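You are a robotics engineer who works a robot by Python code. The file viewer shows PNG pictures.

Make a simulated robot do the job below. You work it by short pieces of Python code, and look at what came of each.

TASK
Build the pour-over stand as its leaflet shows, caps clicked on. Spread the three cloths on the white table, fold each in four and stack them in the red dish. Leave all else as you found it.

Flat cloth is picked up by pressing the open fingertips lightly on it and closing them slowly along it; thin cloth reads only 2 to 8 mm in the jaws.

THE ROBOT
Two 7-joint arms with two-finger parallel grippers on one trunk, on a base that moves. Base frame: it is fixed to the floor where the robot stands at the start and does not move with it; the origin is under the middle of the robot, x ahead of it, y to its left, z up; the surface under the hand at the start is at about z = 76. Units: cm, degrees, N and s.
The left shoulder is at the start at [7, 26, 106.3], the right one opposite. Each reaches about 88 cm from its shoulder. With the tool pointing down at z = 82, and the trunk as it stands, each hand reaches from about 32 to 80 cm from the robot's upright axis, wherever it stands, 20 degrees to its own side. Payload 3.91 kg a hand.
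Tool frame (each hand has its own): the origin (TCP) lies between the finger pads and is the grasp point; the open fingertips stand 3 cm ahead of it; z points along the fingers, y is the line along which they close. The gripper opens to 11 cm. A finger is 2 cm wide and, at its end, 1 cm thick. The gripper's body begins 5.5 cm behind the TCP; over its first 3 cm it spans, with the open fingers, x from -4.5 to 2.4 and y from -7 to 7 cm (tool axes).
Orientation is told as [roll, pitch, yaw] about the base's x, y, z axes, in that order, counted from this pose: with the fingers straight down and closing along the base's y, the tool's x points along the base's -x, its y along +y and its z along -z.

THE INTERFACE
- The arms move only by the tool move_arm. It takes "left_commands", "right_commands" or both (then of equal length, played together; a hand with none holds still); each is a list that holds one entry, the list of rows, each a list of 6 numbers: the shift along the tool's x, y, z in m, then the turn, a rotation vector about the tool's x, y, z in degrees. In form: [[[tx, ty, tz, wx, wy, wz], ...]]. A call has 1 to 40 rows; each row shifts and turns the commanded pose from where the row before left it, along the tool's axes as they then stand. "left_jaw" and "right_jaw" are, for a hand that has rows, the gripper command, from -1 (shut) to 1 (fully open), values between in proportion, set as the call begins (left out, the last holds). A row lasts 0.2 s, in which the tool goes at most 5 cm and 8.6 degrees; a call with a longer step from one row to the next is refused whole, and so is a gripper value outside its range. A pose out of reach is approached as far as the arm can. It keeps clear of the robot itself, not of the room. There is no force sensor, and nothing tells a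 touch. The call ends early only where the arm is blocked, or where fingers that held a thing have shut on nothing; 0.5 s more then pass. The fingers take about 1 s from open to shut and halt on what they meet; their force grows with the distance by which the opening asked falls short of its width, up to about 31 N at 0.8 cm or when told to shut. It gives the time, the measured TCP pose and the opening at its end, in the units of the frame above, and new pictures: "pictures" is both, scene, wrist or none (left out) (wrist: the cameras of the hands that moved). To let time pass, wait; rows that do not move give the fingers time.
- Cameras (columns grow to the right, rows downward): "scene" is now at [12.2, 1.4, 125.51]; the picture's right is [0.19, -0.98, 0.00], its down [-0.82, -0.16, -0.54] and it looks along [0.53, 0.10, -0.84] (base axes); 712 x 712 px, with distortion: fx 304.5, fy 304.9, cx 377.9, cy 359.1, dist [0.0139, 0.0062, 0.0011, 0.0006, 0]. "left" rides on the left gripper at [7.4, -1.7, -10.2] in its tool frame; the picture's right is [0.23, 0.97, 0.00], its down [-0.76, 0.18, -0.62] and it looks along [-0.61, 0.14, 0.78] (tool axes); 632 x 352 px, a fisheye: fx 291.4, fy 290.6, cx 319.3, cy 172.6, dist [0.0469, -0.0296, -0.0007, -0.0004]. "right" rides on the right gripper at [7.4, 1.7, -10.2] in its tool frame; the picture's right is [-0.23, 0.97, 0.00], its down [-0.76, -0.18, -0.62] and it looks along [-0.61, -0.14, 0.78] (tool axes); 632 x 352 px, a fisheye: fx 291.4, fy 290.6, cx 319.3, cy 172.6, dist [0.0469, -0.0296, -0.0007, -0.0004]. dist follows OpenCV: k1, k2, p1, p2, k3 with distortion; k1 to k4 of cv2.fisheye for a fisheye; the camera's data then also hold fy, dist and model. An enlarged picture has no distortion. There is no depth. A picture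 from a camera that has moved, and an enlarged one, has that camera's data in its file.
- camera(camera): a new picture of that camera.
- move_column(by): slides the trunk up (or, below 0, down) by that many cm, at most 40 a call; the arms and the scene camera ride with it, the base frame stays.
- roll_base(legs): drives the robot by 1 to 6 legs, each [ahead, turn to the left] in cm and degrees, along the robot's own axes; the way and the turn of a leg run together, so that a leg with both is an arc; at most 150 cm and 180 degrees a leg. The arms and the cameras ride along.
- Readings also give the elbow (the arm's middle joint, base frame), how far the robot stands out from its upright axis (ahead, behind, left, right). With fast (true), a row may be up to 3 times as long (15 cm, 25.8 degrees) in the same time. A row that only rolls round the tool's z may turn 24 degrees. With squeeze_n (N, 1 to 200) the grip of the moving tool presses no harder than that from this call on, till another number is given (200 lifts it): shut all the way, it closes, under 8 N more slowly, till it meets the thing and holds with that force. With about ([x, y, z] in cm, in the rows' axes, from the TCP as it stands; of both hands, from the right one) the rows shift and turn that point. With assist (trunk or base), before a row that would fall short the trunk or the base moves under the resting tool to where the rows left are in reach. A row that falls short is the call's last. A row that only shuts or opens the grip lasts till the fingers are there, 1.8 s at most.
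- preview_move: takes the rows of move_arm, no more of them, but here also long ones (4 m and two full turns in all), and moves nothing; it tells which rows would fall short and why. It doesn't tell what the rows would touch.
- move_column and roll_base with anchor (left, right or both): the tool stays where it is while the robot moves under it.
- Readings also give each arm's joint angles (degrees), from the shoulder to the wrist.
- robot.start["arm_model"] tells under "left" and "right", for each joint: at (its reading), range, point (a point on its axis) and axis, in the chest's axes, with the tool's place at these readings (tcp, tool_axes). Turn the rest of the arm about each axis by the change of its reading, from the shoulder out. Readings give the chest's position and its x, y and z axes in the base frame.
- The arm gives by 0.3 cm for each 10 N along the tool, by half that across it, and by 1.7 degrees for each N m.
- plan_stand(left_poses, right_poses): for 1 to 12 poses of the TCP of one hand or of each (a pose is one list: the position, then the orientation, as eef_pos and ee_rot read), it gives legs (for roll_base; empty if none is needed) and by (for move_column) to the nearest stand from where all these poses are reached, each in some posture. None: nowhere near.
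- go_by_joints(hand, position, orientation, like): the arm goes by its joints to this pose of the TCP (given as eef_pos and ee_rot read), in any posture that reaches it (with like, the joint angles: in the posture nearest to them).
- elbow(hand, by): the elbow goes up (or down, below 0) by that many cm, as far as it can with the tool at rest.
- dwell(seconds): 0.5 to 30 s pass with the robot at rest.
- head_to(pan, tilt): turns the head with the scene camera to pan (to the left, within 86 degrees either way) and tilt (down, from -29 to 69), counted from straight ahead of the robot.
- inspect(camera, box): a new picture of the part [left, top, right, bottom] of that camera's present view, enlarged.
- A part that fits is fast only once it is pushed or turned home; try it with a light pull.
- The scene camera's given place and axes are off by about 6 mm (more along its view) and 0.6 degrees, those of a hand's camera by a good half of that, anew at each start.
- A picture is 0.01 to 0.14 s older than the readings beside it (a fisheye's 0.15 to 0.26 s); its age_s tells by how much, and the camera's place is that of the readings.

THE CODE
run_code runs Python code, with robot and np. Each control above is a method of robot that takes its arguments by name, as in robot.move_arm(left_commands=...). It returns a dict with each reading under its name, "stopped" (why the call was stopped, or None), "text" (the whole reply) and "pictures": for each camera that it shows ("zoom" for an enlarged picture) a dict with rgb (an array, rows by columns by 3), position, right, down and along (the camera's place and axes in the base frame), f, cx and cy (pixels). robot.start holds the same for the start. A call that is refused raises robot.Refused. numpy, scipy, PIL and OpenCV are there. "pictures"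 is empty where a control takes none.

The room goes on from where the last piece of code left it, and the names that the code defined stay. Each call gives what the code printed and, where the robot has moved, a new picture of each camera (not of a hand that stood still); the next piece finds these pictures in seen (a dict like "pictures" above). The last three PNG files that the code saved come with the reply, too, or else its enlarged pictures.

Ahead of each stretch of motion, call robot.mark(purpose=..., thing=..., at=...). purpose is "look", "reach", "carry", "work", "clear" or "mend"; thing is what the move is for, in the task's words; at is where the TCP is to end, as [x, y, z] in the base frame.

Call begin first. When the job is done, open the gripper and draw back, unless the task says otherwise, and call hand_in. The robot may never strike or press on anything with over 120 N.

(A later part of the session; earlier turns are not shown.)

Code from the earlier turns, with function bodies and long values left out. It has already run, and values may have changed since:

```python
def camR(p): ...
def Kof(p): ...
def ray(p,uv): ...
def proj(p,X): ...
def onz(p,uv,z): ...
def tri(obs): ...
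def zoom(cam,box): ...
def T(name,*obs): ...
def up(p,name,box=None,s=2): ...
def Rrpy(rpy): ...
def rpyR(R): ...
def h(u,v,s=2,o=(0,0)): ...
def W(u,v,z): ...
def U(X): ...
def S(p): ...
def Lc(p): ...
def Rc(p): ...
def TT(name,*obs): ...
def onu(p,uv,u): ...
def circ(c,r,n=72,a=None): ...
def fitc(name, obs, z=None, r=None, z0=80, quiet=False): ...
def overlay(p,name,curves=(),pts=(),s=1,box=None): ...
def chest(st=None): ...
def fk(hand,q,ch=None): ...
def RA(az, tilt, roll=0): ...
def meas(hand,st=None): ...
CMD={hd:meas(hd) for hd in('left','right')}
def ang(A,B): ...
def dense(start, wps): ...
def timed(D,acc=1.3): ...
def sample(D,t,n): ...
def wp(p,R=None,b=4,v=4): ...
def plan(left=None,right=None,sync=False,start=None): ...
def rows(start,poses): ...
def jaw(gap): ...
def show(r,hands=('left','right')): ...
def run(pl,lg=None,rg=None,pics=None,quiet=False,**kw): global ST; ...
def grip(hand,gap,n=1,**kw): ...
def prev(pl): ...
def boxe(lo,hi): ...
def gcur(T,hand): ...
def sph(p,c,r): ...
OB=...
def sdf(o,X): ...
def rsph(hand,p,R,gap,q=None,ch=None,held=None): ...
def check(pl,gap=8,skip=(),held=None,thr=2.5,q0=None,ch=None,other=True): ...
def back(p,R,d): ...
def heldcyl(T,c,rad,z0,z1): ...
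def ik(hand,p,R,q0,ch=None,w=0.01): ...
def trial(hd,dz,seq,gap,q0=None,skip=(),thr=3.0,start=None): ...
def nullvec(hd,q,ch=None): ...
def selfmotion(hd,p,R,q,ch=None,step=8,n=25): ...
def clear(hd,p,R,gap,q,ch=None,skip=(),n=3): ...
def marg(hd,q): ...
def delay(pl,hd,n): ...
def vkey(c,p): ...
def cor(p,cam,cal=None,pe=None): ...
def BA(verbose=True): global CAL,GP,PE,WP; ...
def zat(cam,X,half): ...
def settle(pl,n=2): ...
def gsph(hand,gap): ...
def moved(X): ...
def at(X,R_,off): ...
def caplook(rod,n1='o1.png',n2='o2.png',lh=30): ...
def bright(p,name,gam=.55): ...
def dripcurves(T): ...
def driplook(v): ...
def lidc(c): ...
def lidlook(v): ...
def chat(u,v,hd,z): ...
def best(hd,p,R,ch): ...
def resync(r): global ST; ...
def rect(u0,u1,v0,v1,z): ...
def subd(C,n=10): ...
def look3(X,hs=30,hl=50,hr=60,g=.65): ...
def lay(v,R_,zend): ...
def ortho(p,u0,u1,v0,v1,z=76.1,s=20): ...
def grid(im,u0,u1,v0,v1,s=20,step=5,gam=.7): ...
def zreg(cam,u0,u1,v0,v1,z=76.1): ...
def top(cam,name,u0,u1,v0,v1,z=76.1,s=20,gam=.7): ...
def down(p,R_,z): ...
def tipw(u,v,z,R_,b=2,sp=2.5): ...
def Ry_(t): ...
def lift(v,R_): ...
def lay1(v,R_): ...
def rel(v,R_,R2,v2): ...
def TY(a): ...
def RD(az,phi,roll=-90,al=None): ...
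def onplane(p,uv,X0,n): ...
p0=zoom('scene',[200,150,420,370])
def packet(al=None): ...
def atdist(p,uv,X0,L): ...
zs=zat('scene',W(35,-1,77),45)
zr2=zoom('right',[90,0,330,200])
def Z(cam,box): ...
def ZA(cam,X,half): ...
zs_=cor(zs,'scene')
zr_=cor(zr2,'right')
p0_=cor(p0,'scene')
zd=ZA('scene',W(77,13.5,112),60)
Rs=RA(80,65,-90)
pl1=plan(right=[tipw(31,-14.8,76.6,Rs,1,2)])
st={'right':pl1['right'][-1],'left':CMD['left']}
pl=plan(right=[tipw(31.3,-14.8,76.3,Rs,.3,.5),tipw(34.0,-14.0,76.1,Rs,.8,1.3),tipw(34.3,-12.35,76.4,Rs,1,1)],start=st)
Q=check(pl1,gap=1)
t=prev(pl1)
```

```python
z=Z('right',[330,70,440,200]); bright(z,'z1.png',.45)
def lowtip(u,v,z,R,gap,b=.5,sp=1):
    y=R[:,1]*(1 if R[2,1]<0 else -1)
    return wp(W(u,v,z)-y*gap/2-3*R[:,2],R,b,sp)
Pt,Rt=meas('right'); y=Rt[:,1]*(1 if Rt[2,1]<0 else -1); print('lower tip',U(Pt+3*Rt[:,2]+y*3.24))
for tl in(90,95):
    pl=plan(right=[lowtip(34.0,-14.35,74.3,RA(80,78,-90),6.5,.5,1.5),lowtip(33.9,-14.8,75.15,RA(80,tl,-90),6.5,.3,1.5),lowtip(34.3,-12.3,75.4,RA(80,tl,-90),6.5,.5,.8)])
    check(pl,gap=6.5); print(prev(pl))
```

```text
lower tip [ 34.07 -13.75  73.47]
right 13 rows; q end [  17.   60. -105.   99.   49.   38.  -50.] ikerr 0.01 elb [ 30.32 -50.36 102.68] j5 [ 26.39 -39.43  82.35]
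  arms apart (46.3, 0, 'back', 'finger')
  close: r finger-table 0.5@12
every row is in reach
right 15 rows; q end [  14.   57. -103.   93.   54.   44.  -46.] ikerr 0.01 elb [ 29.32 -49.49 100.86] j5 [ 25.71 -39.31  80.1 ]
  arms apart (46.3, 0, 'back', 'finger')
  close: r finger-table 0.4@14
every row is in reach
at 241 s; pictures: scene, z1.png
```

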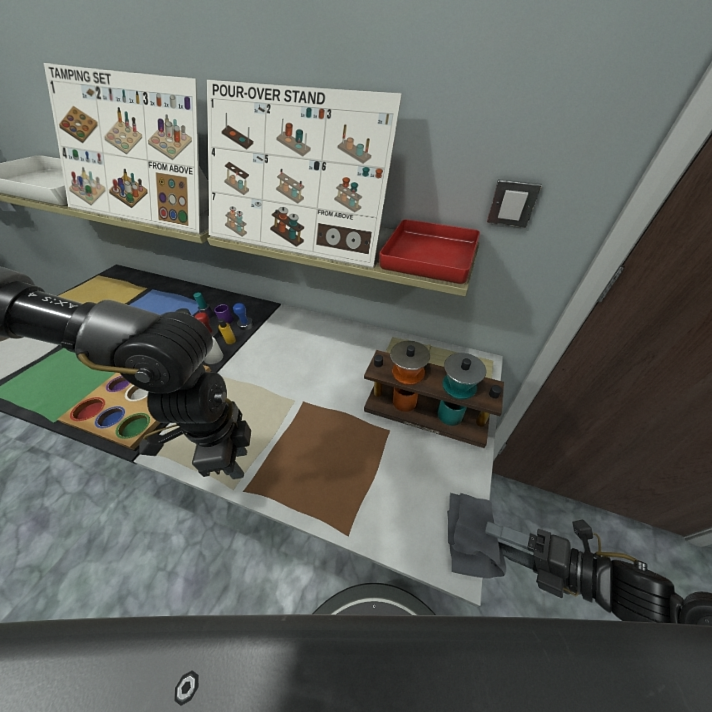

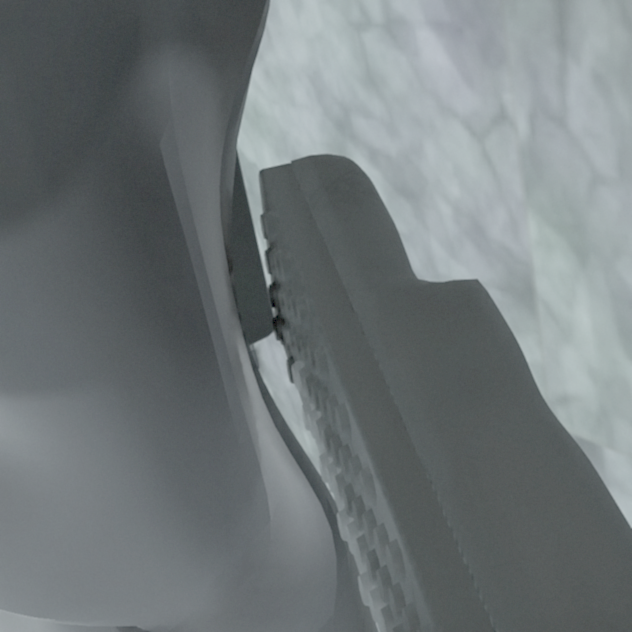

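```python
Rh=RA(82,93,-90)
pl=plan(right=[lowtip(34.1,-13.1,73.5,RA(80,72,-90),6.5,.4,1.5),lowtip(34.0,-13.8,74.5,RA(81,84,-90),6.5,.4,1.5),lowtip(34,-14.1,75.2,Rh,6.5,.3,1.5),lowtip(34.3,-12.35,75.45,Rh,6.5,.5,.8)])
check(pl,gap=6.5); t=prev(pl); print(t)
if t.startswith('every'):
    robot.mark(purpose='reach',thing='grey cloth',at=list(map(float,pl['right'][-1][0])))
    r=run(settle(pl,1))
    top('scene','t0.png',23,48,-22,4,s=32)
    z=Z('right',[130,0,500,245]); bright(z,'z1.png',.5)
```

```text
right 13 rows; q end [  16.   59. -104.   95.   50.   43.  -47.] ikerr 0.00 elb [ 30.13 -49.9  101.91] j5 [ 26.84 -39.56  81.17]
  arms apart (46.1, 0, 'back', 'finger')
  close: r finger-table 0.5@12
every row is in reach
t 244.2 stopped: None
right uvz [ 33.86 -15.53  78.54] err [ 0.   -0.05  0.  ] 0.2deg gap 6.48 q [16.6, 59.1, -104.5, 95.2, 50.7, 43.3, -47.4] elb [ 30.29 -49.85 102.  ]
at 244 s; pictures: scene, right, t0.png, z1.png
```

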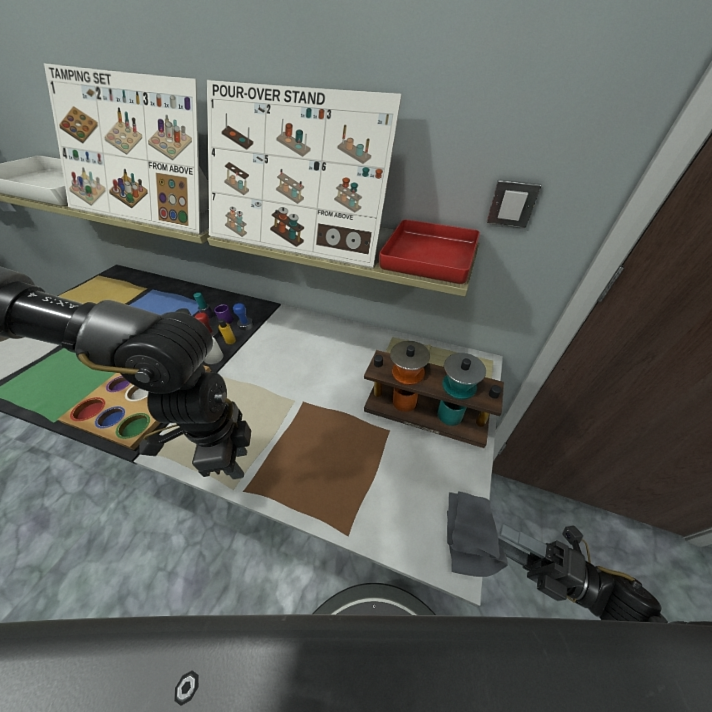

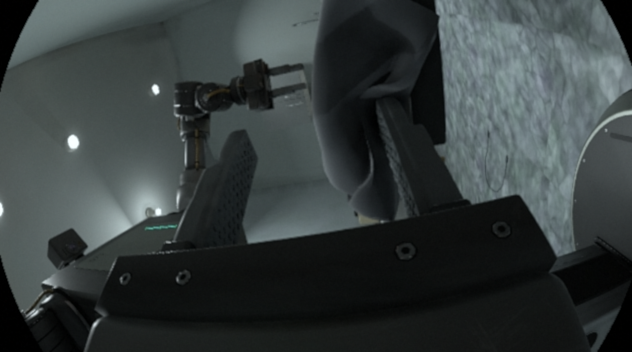

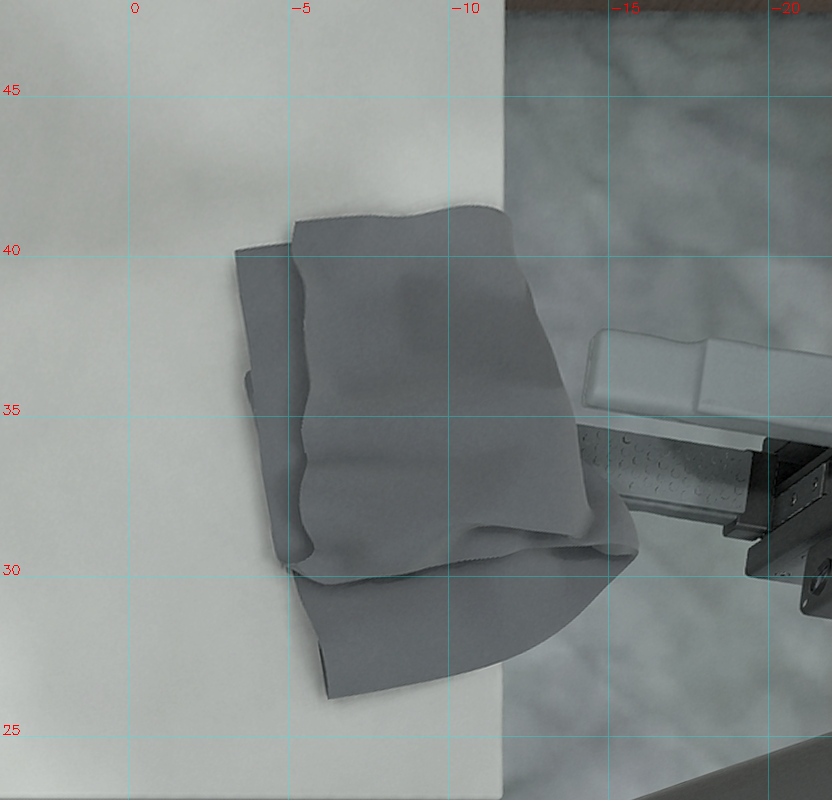

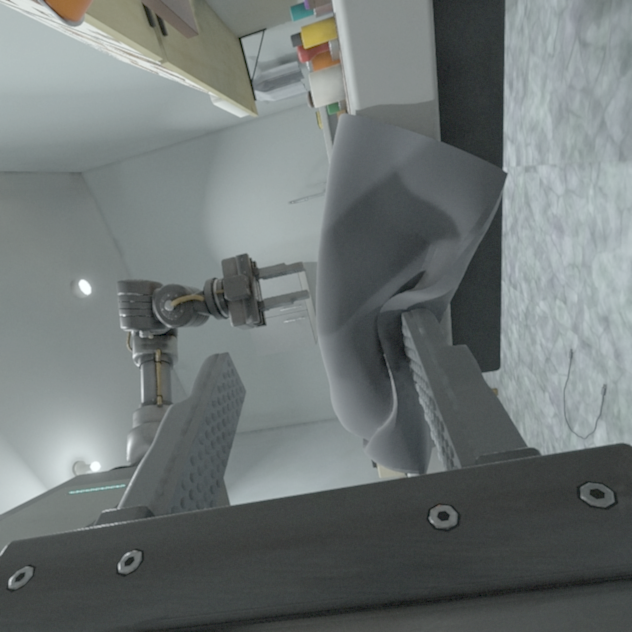

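```python
Rh=RA(86,88,-90)
pl=plan(right=[lowtip(34,-15.6,75.7,RA(83,92,-90),6.5,.6,1.2),lowtip(33,-17.2,74.8,Rh,6.5,.8,1.5),lowtip(31.3,-16.8,72.8,Rh,6.5,.8,1.5)])
check(pl,gap=6.5); t=prev(pl); print(t)
if t.startswith('every'):
    robot.mark(purpose='mend',thing='grey cloth',at=list(map(float,pl['right'][-1][0])))
    r=run(settle(pl,1))
    zs=top('scene','t0.png',23,48,-22,4,s=32)
    zr=Z('right',[200,0,460,200]); bright(zr,'z1.png',.5)
    zs=ZA('scene',W(32,-13,75),30); bright(zs,'z2.png',.5)
```

```text
right 7 rows; q end [  15.   61. -107.   91.   49.   47.  -49.] ikerr 0.01 elb [ 29.57 -51.05 103.07] j5 [ 25.67 -43.47  81.27]
  arms apart (48.0, 0, 'back', 'finger')
  close: r finger-table 1.4@0
every row is in reach
t 246.0 stopped: None
right uvz [ 31.06 -19.73  76.18] err [-0.04 -0.05  0.03] 0.2deg gap 6.48 q [14.4, 61.5, -106.2, 91.4, 48.7, 47.5, -48.7] elb [ 29.32 -51.09 103.1 ]
at 246 s; pictures: scene, right, t0.png, z1.png, z2.png
```

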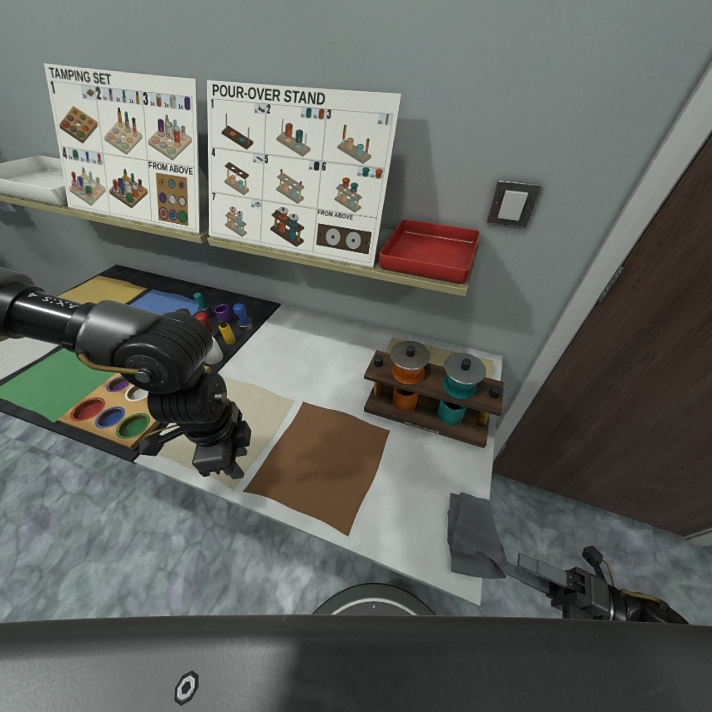

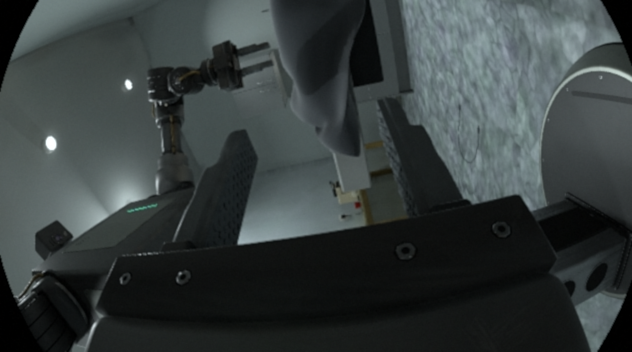

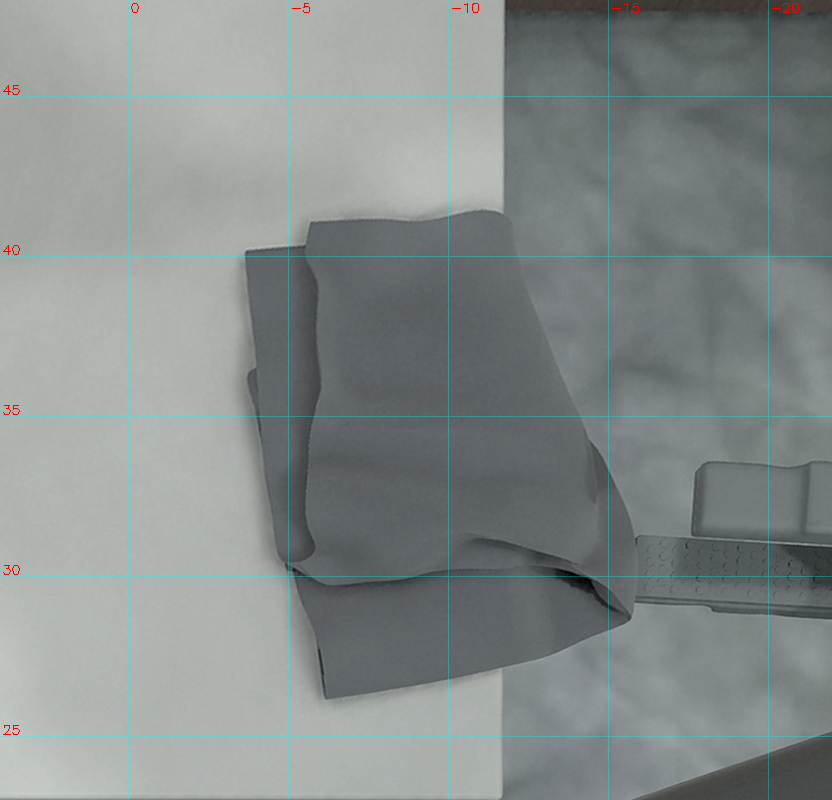

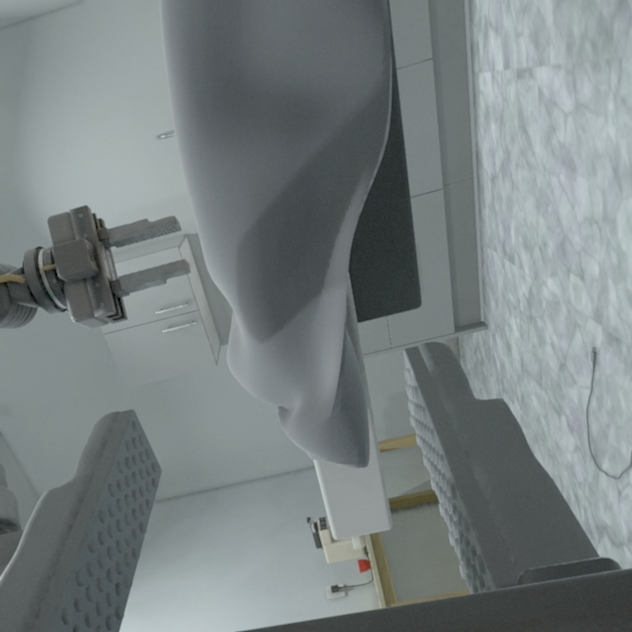

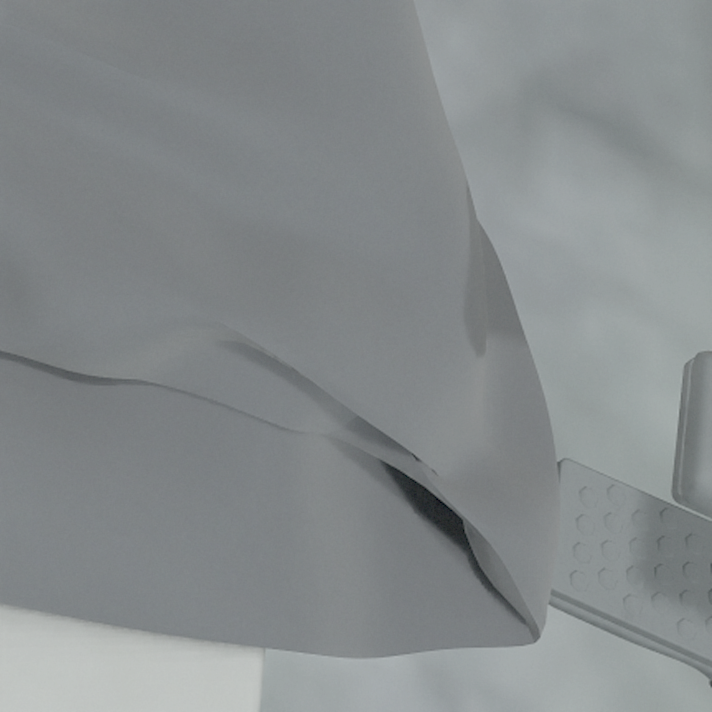

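```python
TT('apex',(zs,(537,641)),(zr,(368,465)))
Rh=RA(94,86,-90)
pl=plan(right=[lowtip(31.25,-12.65,72.95,Rh,6.5,.5,1.5)])
Q=check(pl,gap=6.5); check({'right':pl['right'][-1:]},gap=.5,q0=Q['right']); t=prev(pl); print(t)
# reach of the later poses
ch=None
for X in((70,6,130),(81.5,8.5,126),(76.5,13.5,118),(72,18,112.3)):
    for d in(40,45,50):
        R=RA(45,d,0); print(X,d,best('right',W(*X)-3*R[:,2],R,chat(0,0,18.8,123.2)),end=' | ')
    print()
```

```text
apex [ 29.05 -16.33  74.03] [0.09 0.09]
right 4 rows; q end [  25.   60. -112.   96.   36.   44.  -55.] ikerr 0.00 elb [ 32.83 -49.52 103.61] j5 [ 30.02 -39.77  82.51]
  arms apart (47.3, 3, 'back', 'finger')
  close: r finger-table 1.1@3
right 1 rows; q end [  25.   60. -112.   96.   36.   44.  -55.] ikerr 0.00 elb [ 32.83 -49.52 103.61] j5 [ 30.02 -39.77  82.51]
  arms apart (48.6, 0, 'back', 'finger')
  close: r finger-table 0.7@0
every row is in reach
(70, 6, 130) 40 29 | (70, 6, 130) 45 31 | (70, 6, 130) 50 32 | 
(81.5, 8.5, 126) 40 29 | (81.5, 8.5, 126) 45 33 | (81.5, 8.5, 126) 50 36 | 
(76.5, 13.5, 118) 40 33 | (76.5, 13.5, 118) 45 36 | (76.5, 13.5, 118) 50 38 | 
(72, 18, 112.3) 40 35 | (72, 18, 112.3) 45 36 | (72, 18, 112.3) 50 37 |
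at 246 s; pictures: scene
```

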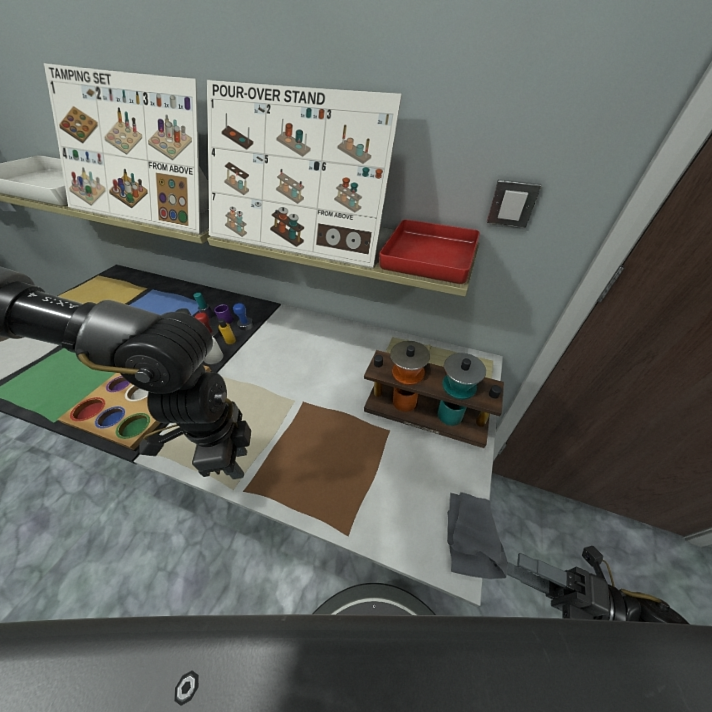

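```python
pl=plan(right=[lowtip(31.2,-12.65,72.85,Rh,6.5,.5,1.5)])
robot.mark(purpose='reach',thing='grey cloth',at=list(map(float,pl['right'][-1][0])))
run(pl,quiet=True)
zr0=Z('right',[200,0,460,200]); bright(zr0,'z2.png',.5)
r=grip('right',0,n=1,squeeze_n=15)
zs=top('scene','t0.png',23,48,-22,4,s=32)
zr=Z('right',[200,0,460,200]); bright(zr,'z1.png',.5)
```

```text
t 251.0 stopped: None
right uvz [ 31.42 -15.47  76.32] err [ 0.03 -0.06  0.02] 0.2deg gap 0.33 q [26.3, 60.1, -113.2, 95.6, 37.0, 44.2, -54.1] elb [ 33.09 -49.4  103.5 ]
at 251 s; pictures: scene, right, z2.png, t0.png, z1.png
```

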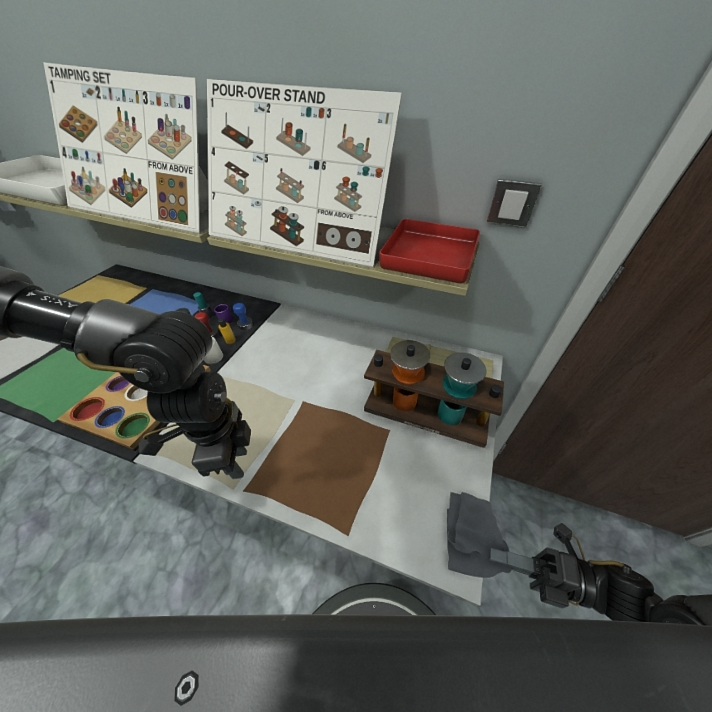

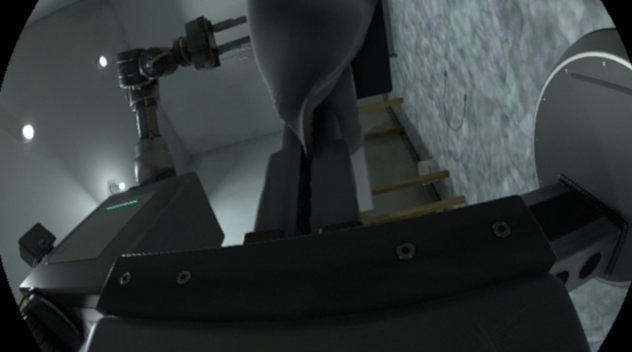

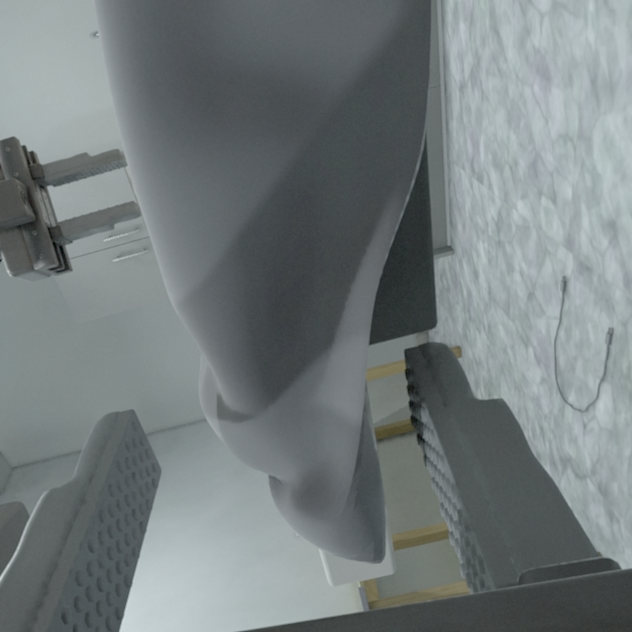

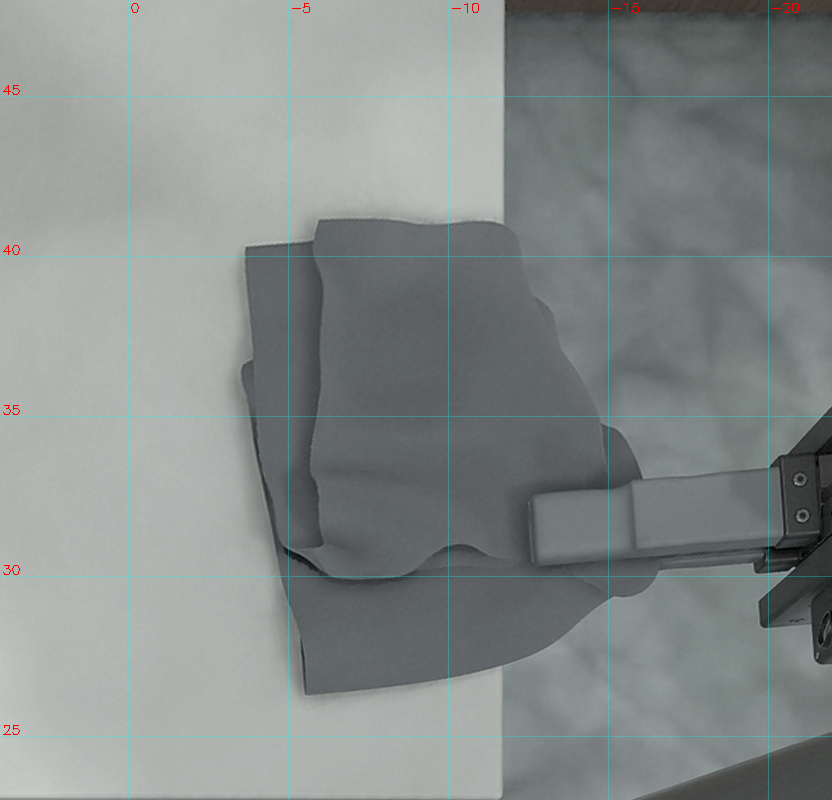

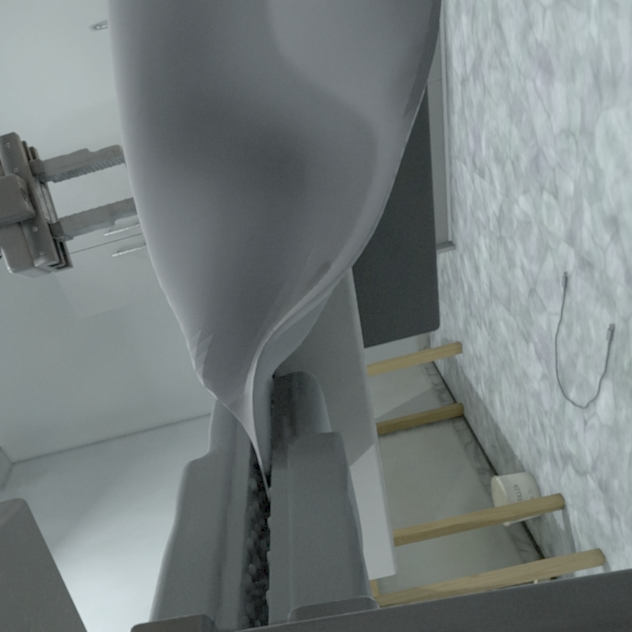

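```python
AL=-45
def RH(az,phi=0): # packet hanging plumb; wrist leans toward az+180; phi leads toward az+90
    return RD(az-90,phi)
print(np.round(RH(45)-RA(45,45,0),3).max())
pl=plan(right=[tipw(32.8,-10.7,82,RD(49,55),2,3),tipw(35.5,-7,90,RD(45,15),3,3),tipw(38,-4,98,RH(120),4,3.5),tipw(45,-1,117,RH(70),6,4.2),tipw(58,3,130,RH(48),6,4.2),tipw(73,7.5,130,RH(45),3,3.2),tipw(79.8,10,127.5,RH(45),2,2)])
check(pl,gap=1); t=prev(pl); print(t)
```

```text
0.0
right 37 rows; q end [ 134.   12. -145.   65.  -20.   29.  141.] ikerr 1.13 elb [ 44.28 -19.11 147.11] j5 [ 62.25  -4.17 145.75]
  arms apart (35.2, 22, 'j5', 'finger')
  close: r finger-table 0.5@1
right hand would fall short: row 22, 23 (row 22: joint 3, 4 at its end (1 is at the shoulder); short by 3.0 cm and 9.0 degrees; another posture of the arm reaches the last pose; with assist the robot looks for a place from which the rows are in reach)
at 251 s; pictures: scene
```

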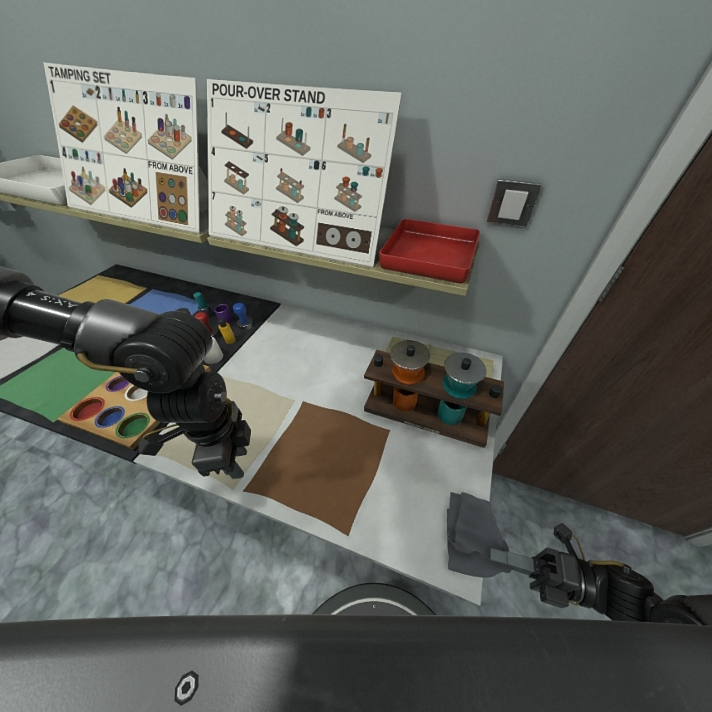

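```python
pl=plan(right=[tipw(32.8,-10.7,82,RD(49,55),2,3),tipw(35.5,-7,90,RD(45,15),3,3),tipw(38,-3,99,RH(128),4,3.5),tipw(46,3,118,RH(100),6,4.2),tipw(59,7,130,RH(65),6,4.2),tipw(73,8.5,130,RH(47),3,3.2),tipw(79.8,10,127.5,RH(45),2,2)])
check(pl,gap=1); t=prev(pl); print(t)
```

```text
right 35 rows; q end [ 120.   18. -103.   55.  -59.   14.  110.] ikerr 0.01 elb [ 48.44 -20.43 141.04] j5 [ 63.43  -3.81 147.9 ]
  arms apart (32.6, 21, 'j5', 'finger')
  close: r finger-table 0.5@1
every row is in reach
at 251 s; pictures: scene
```

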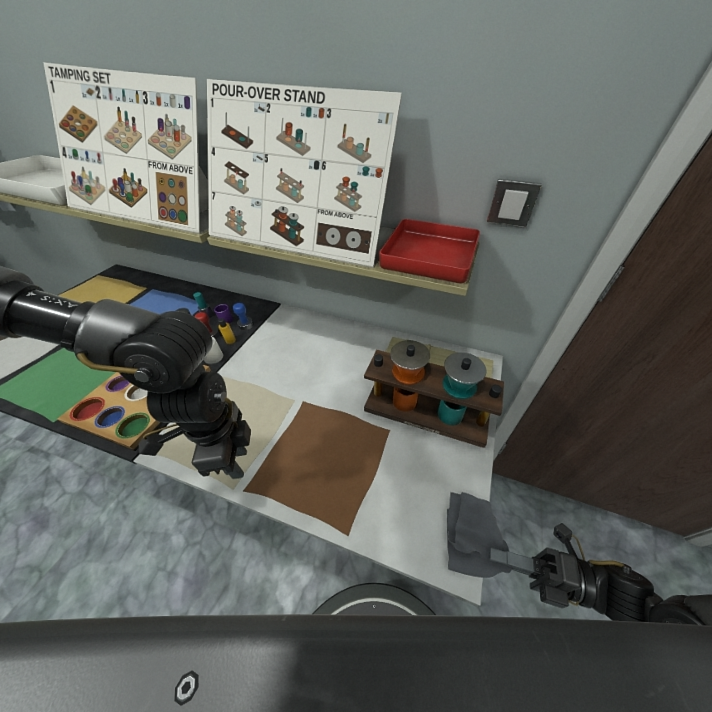

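```python
robot.mark(purpose='carry',thing='grey cloth',at=list(map(float,W(70.5,16.5,114.4))))
r=run(settle(pl,2),rg=0,squeeze_n=20)
zs=ZA('scene',W(79,11,119),60); bright(zs,'z0.png',.6)
zr=Z('right',[130,0,500,245]); bright(zr,'z1.png',.5)
```

```text
t 258.5 stopped: None
right uvz [ 78.4    8.44 129.62] err [ 0.1  -0.06 -0.  ] 0.2deg gap 0.3 q [119.2, 18.2, -100.8, 53.9, -60.0, 13.6, 108.7] elb [ 48.65 -20.35 140.7 ]
at 259 s; pictures: scene, right, z0.png, z1.png
```

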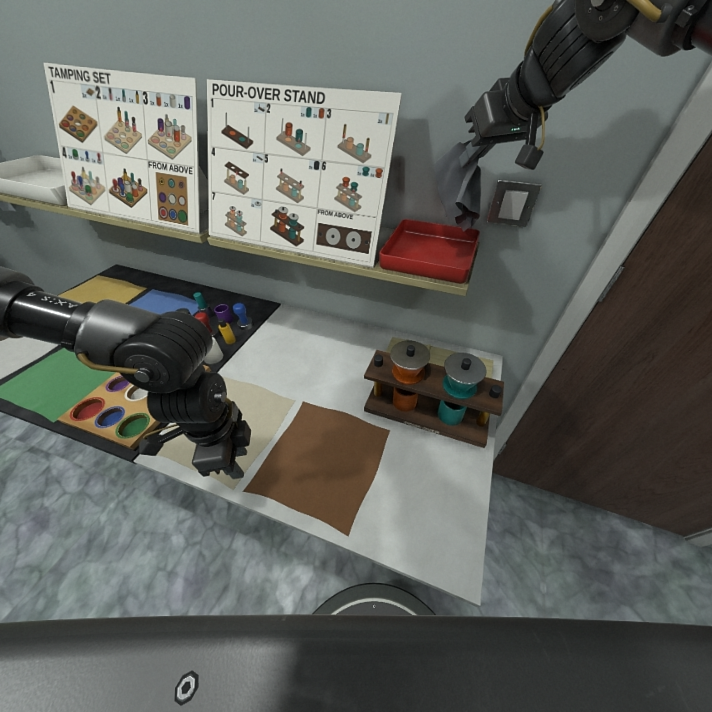

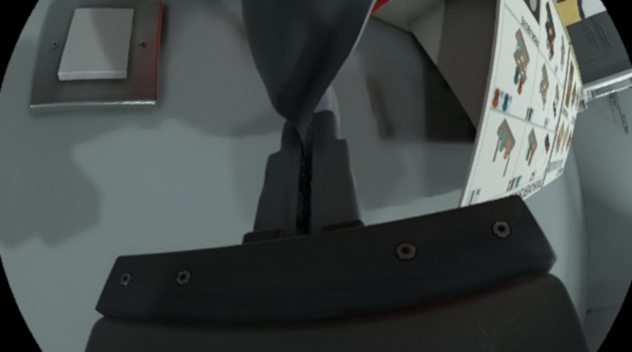

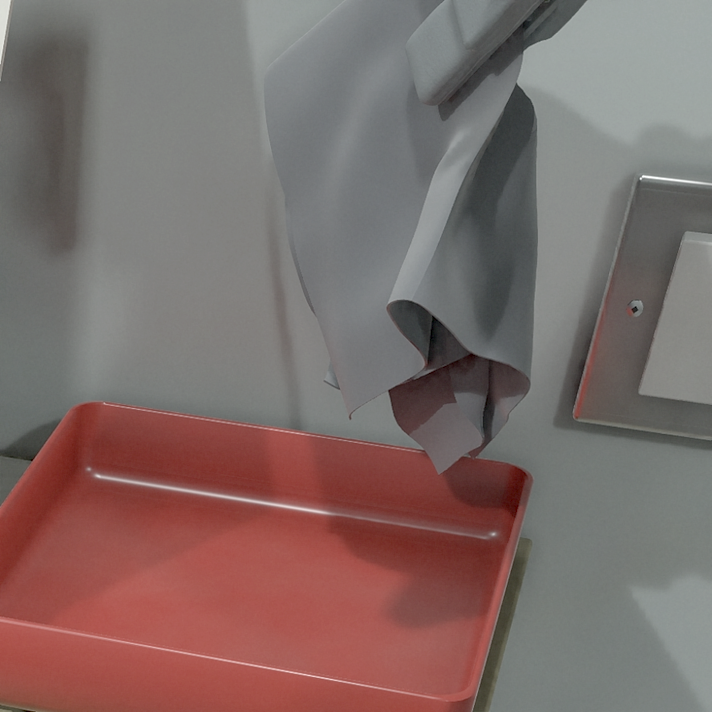

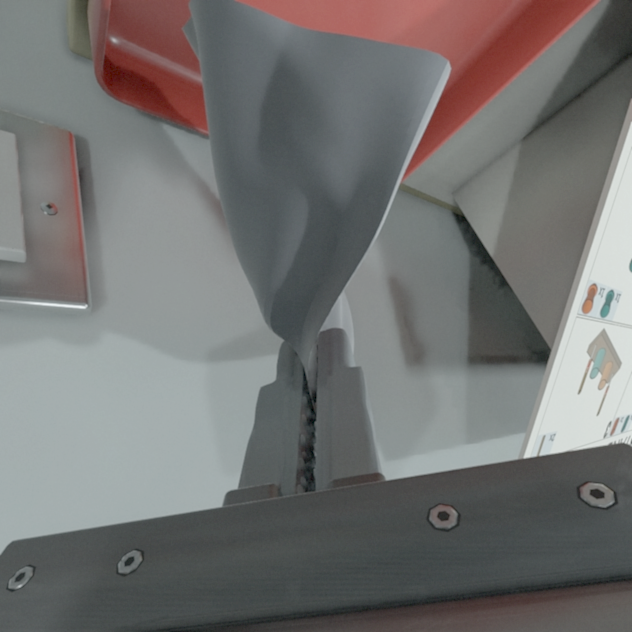

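```python
def RK(az,phi,d=45): # plumb packet, tool leaning d toward az+180; phi>0 leads toward az+90, phi<0 toward az-90
    return RA(az-90,phi,-90)@TY(-d)
print(np.abs(RK(45,0)-RA(45,45,0)).max(), U(RK(45,-25)[:,2]))
for nm,R_ in(('RK(45,0)',RK(45,0)),('RD',RD(-45,0)),('RD135',RD(135,0,-90)),('RA',RA(45,45,0))): print(nm,U(R_[:,0]),U(R_[:,1]),U(R_[:,2]))
print('now',[U(meas('right')[1][:,i]) for i in range(3)])
```

```text
2.220446049250313e-16 [ 0.29  0.71 -0.64]
RK(45,0) [-0.5  -0.5  -0.71] [-0.71  0.71  0.  ] [ 0.5   0.5  -0.71]
RD [-0.5  -0.5  -0.71] [-0.71  0.71  0.  ] [ 0.5   0.5  -0.71]
RD135 [ 0.5   0.5  -0.71] [ 0.71 -0.71  0.  ] [-0.5  -0.5  -0.71]
RA [-0.5  -0.5  -0.71] [-0.71  0.71  0.  ] [ 0.5   0.5  -0.71]
now [array([-0.5 , -0.5 , -0.71]), array([-0.71,  0.71,  0.  ]), array([ 0.5 ,  0.5 , -0.71])]
at 259 s; pictures: none, as the robot has not moved
```

```python
pl=plan(right=[tipw(73.8,15.8,127.6,RK(45,-24),2,2)])
check(pl,gap=1); t=prev(pl); print(t)
if t.startswith('every'):
    r=run(settle(pl,2))
    zs=ZA('scene',W(75,15,119),60); bright(zs,'z0.png',.6)
    zr=Z('right',[130,0,500,245]); bright(zr,'z1.png',.5)
```

```text
right 8 rows; q end [113.  21. -88.  60. -59.  17. 126.] ikerr 0.00 elb [ 50.04 -21.62 137.87] j5 [ 62.98  -4.12 146.5 ]
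  arms apart (42.0, 7, 'j5', 'cam')
  close: 
every row is in reach
t 261.2 stopped: None
right uvz [ 72.95  13.6  129.56] err [ 0.04 -0.09  0.02] 0.3deg gap 0.3 q [113.9, 21.2, -88.6, 61.2, -57.9, 17.1, 126.9] elb [ 49.95 -21.83 138.  ]
at 262 s; pictures: scene, right, z0.png, z1.png
```

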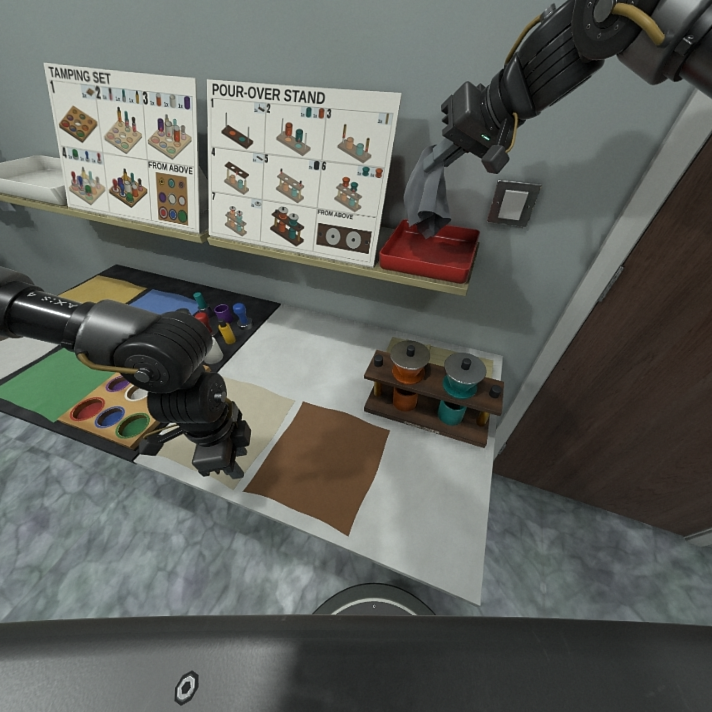

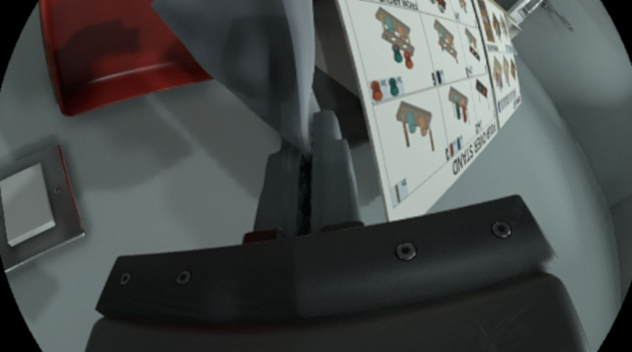

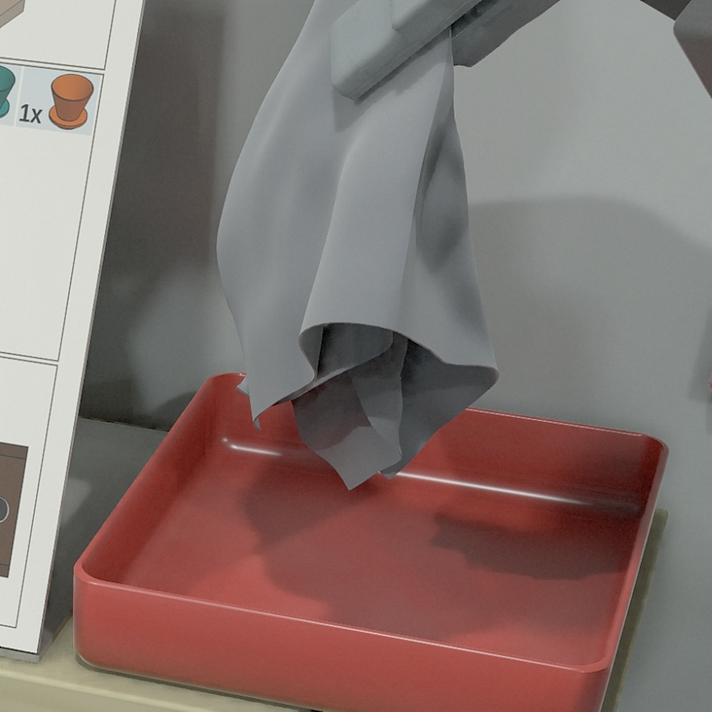

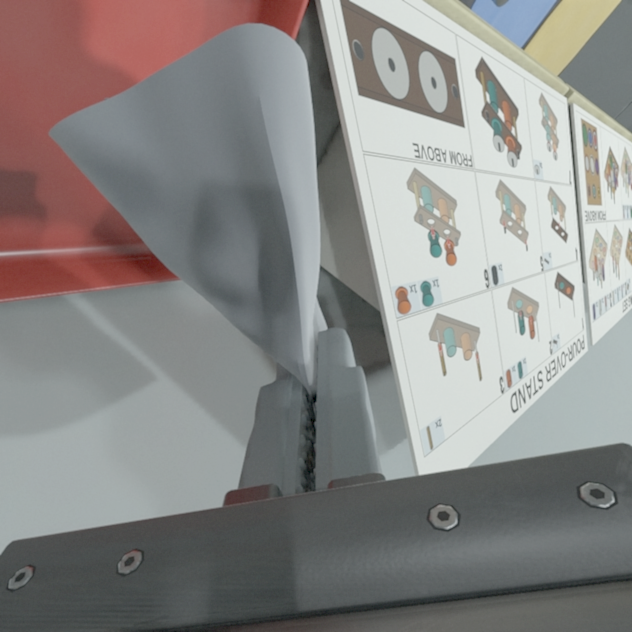

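```python
Pt,Rt=meas('right'); tip=Pt+3*Rt[:,2]; print('tip',U(tip))
Xs={}
for nm,a,b in(('lobe',(497,375),(50,132)),('crease',(390,328),(235,28)),('round',(302,340),(303,60)),('kink',(450,368),(135,88))):
    X=TT(nm,(zs,a),(zr,b)); d=U(X)-U(tip); print('   along45 %.1f  +y %.1f  down %.1f'%((d[0]+d[1])*.707,(-d[0]+d[1])*.707,-d[2]))
for nm,a,L in(('tipF',(350,490),15),('tipF2',(388,477),14),('tipN',(257,428),13),('fc',(217,250),8.5)):
    print(nm,atdist(zs,a,tip,L))
zs2=ZA('scene',W(75,15,122),75); bright(zs2,'z0.png',.55)
```

```text
tip [ 73.84  15.71 127.63]
lobe [ 71.12   9.69 120.46] [0.05 0.05]
   along45 -6.2  +y -2.3  down 7.2
crease [ 66.94  12.52 122.96] [0.12 0.12]
   along45 -7.1  +y 2.6  down 4.7
round [ 67.35  15.23 122.15] [0.05 0.05]
   along45 -4.9  +y 4.3  down 5.5
kink [ 69.21  11.1  121.32] [0.13 0.13]
   along45 -6.5  +y 0.0  down 6.3
tipF (array([ 60.89,  12.15, 120.95]), array([ 77.42,  14.98, 113.08]))
tipF2 (array([ 62.44,  11.38, 120.76]), array([ 76.74,  13.54, 114.11]))
tipN (array([ 62.33,  15.27, 121.62]), array([ 76.55,  18.51, 115.23]))
fc (array([ 66.08,  17.74, 124.84]), array([ 76.52,  20.44, 121.09]))
at 262 s; pictures: z0.png
```

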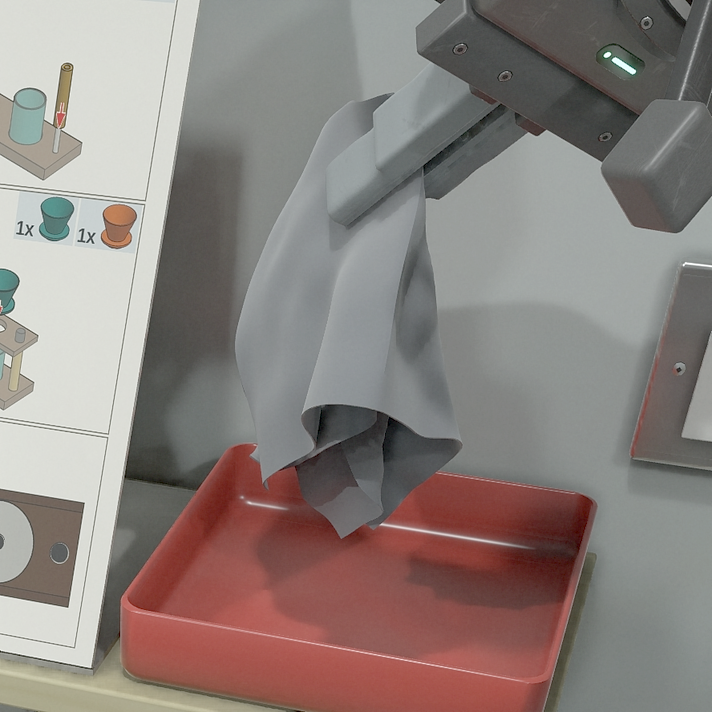

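```python
pl=plan(right=[tipw(68.4,19,125.6,RK(45,-24),.8,2),tipw(71,17.5,123.6,RK(45,-24),1,1.6),tipw(76.5,14.3,117,RK(45,-24),2,1.6),tipw(80.3,11.8,112.2,RK(45,-22,42),1,1.4)])
check(pl,gap=2.4); t=prev(pl); print(t)
```

```text
right 17 rows; q end [101.  23. -95.  53. -49.  20. 114.] ikerr 0.00 elb [ 52.39 -21.96 129.95] j5 [ 69.85  -6.6  132.62]
  arms apart (36.1, 3, 'j5', 'cam')
  close: r finger-dB 0.9@16, r finger-shelf 1.3@16, r finger-dR 1.9@16, r body-dR 2.4@16
every row is in reach
at 262 s; pictures: scene
```

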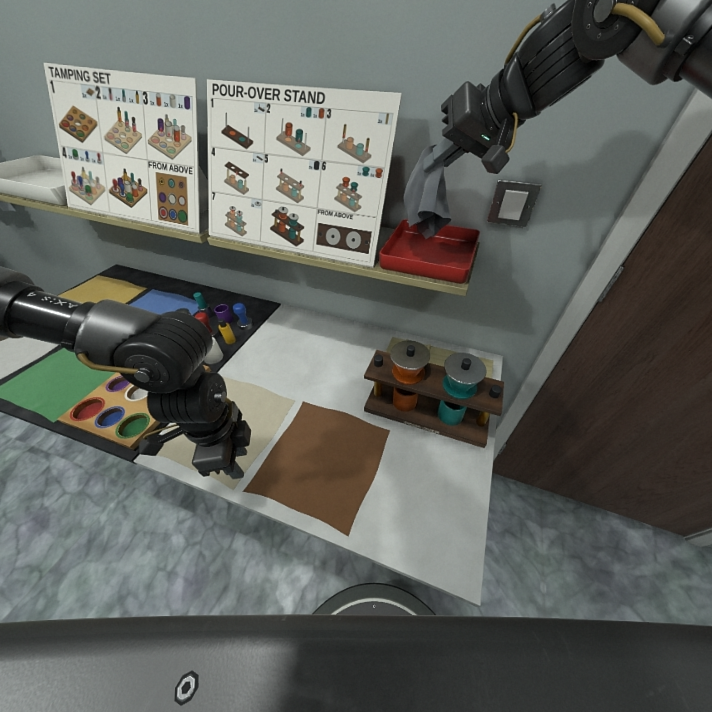

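```python
k=[i for i,(p_,R_) in enumerate(pl['right']) if (p_+3*R_[2,2]*np.array([0,0,1]))[2]<119.5][0]
r=run(settle({'right':pl['right'][:k+1]},1)); rest={'right':pl['right'][k+1:]}
Pt,Rt=meas('right'); print(U(Pt+3*Rt[:,2]))
zs=ZA('scene',W(76,14,114),50); bright(zs,'z0.png',.6)
zr=Z('right',[60,0,430,245]); bright(zr,'z1.png',.5)
```

```text
t 264.3 stopped: None
right uvz [ 73.94  13.12 121.01] err [ 0.02 -0.05  0.05] 0.2deg gap 0.3 q [105.2, 25.2, -88.6, 68.5, -51.7, 10.7, 126.1] elb [ 51.75 -23.89 132.6 ]
[ 74.84  15.23 119.08]
at 264 s; pictures: scene, right, z0.png, z1.png
```

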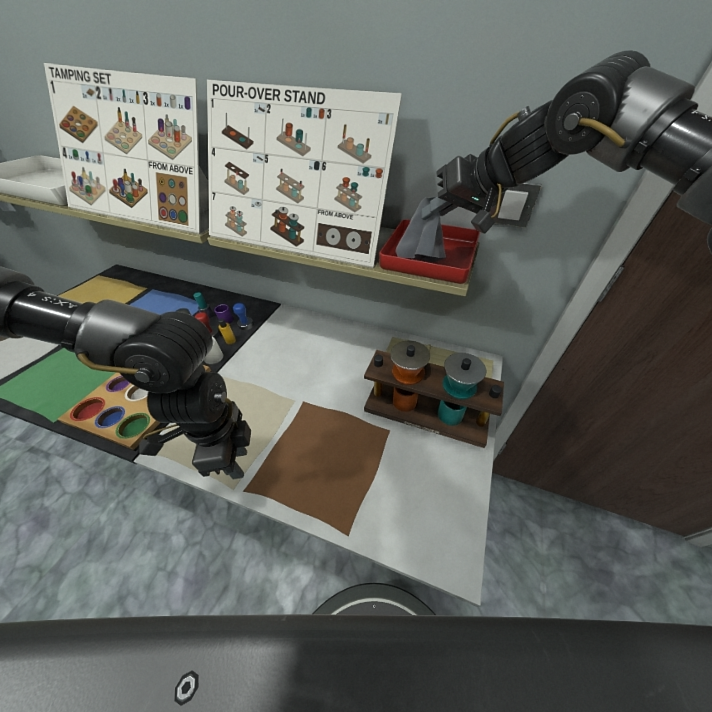

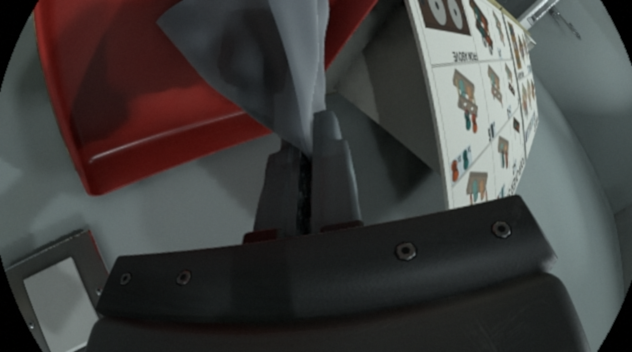

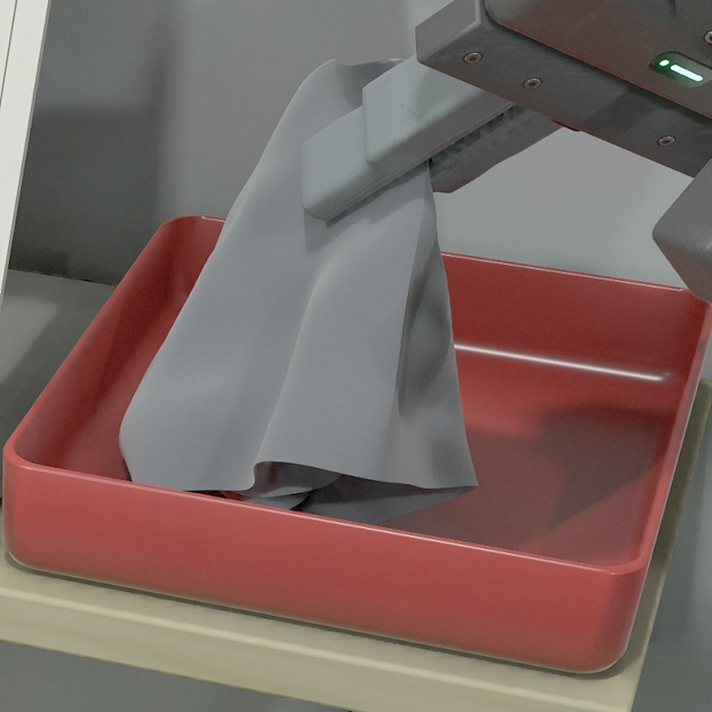

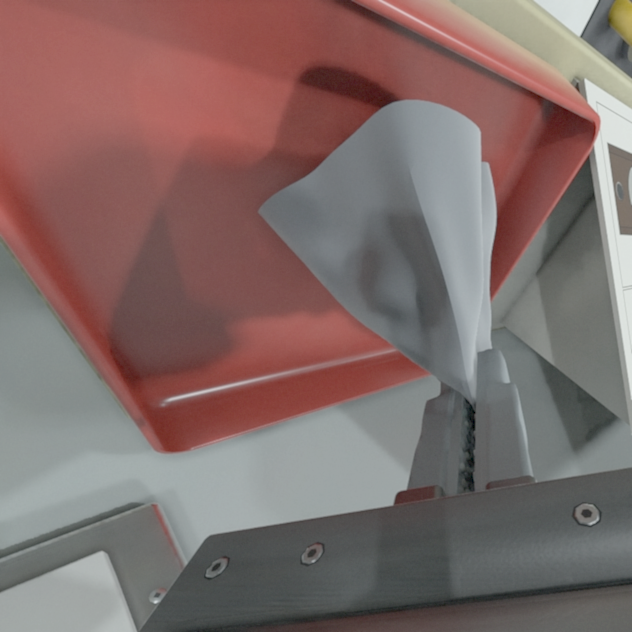

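```python
pl=plan(right=[tipw(77.3,12.5,116,RK(50,-22),2,1.5),tipw(80.3,10.9,112.3,RK(54,-16,40),1,1.3)])
check(pl,gap=2.4); t=prev(pl); print(t)
if t.startswith('every'):
    r=run(settle(pl,1))
    zs=ZA('scene',W(76,14,113),45); bright(zs,'z0.png',.6)
    zr=Z('right',[130,0,560,245]); bright(zr,'z1.png',.5)
    top('scene','t0.png',65,88,2,25,z=110.6,s=32)
```

```text
right 8 rows; q end [ 104.   18. -103.   44.  -51.   31.  102.] ikerr 0.00 elb [ 51.92 -19.36 131.56] j5 [ 70.81  -5.74 133.95]
  arms apart (42.1, 0, 'j5', 'cam')
  close: r finger-dB 1.2@7, r body-switch 1.6@7, r finger-shelf 1.6@7, r finger-dR 1.8@7
every row is in reach
t 266.4 stopped: None
right uvz [ 79.71   8.86 114.53] err [ 0.03 -0.11  0.02] 0.3deg gap 0.3 q [103.8, 18.6, -101.9, 43.9, -51.5, 30.6, 101.2] elb [ 51.96 -19.53 131.4 ]
at 266 s; pictures: scene, right, z0.png, z1.png, t0.png
```

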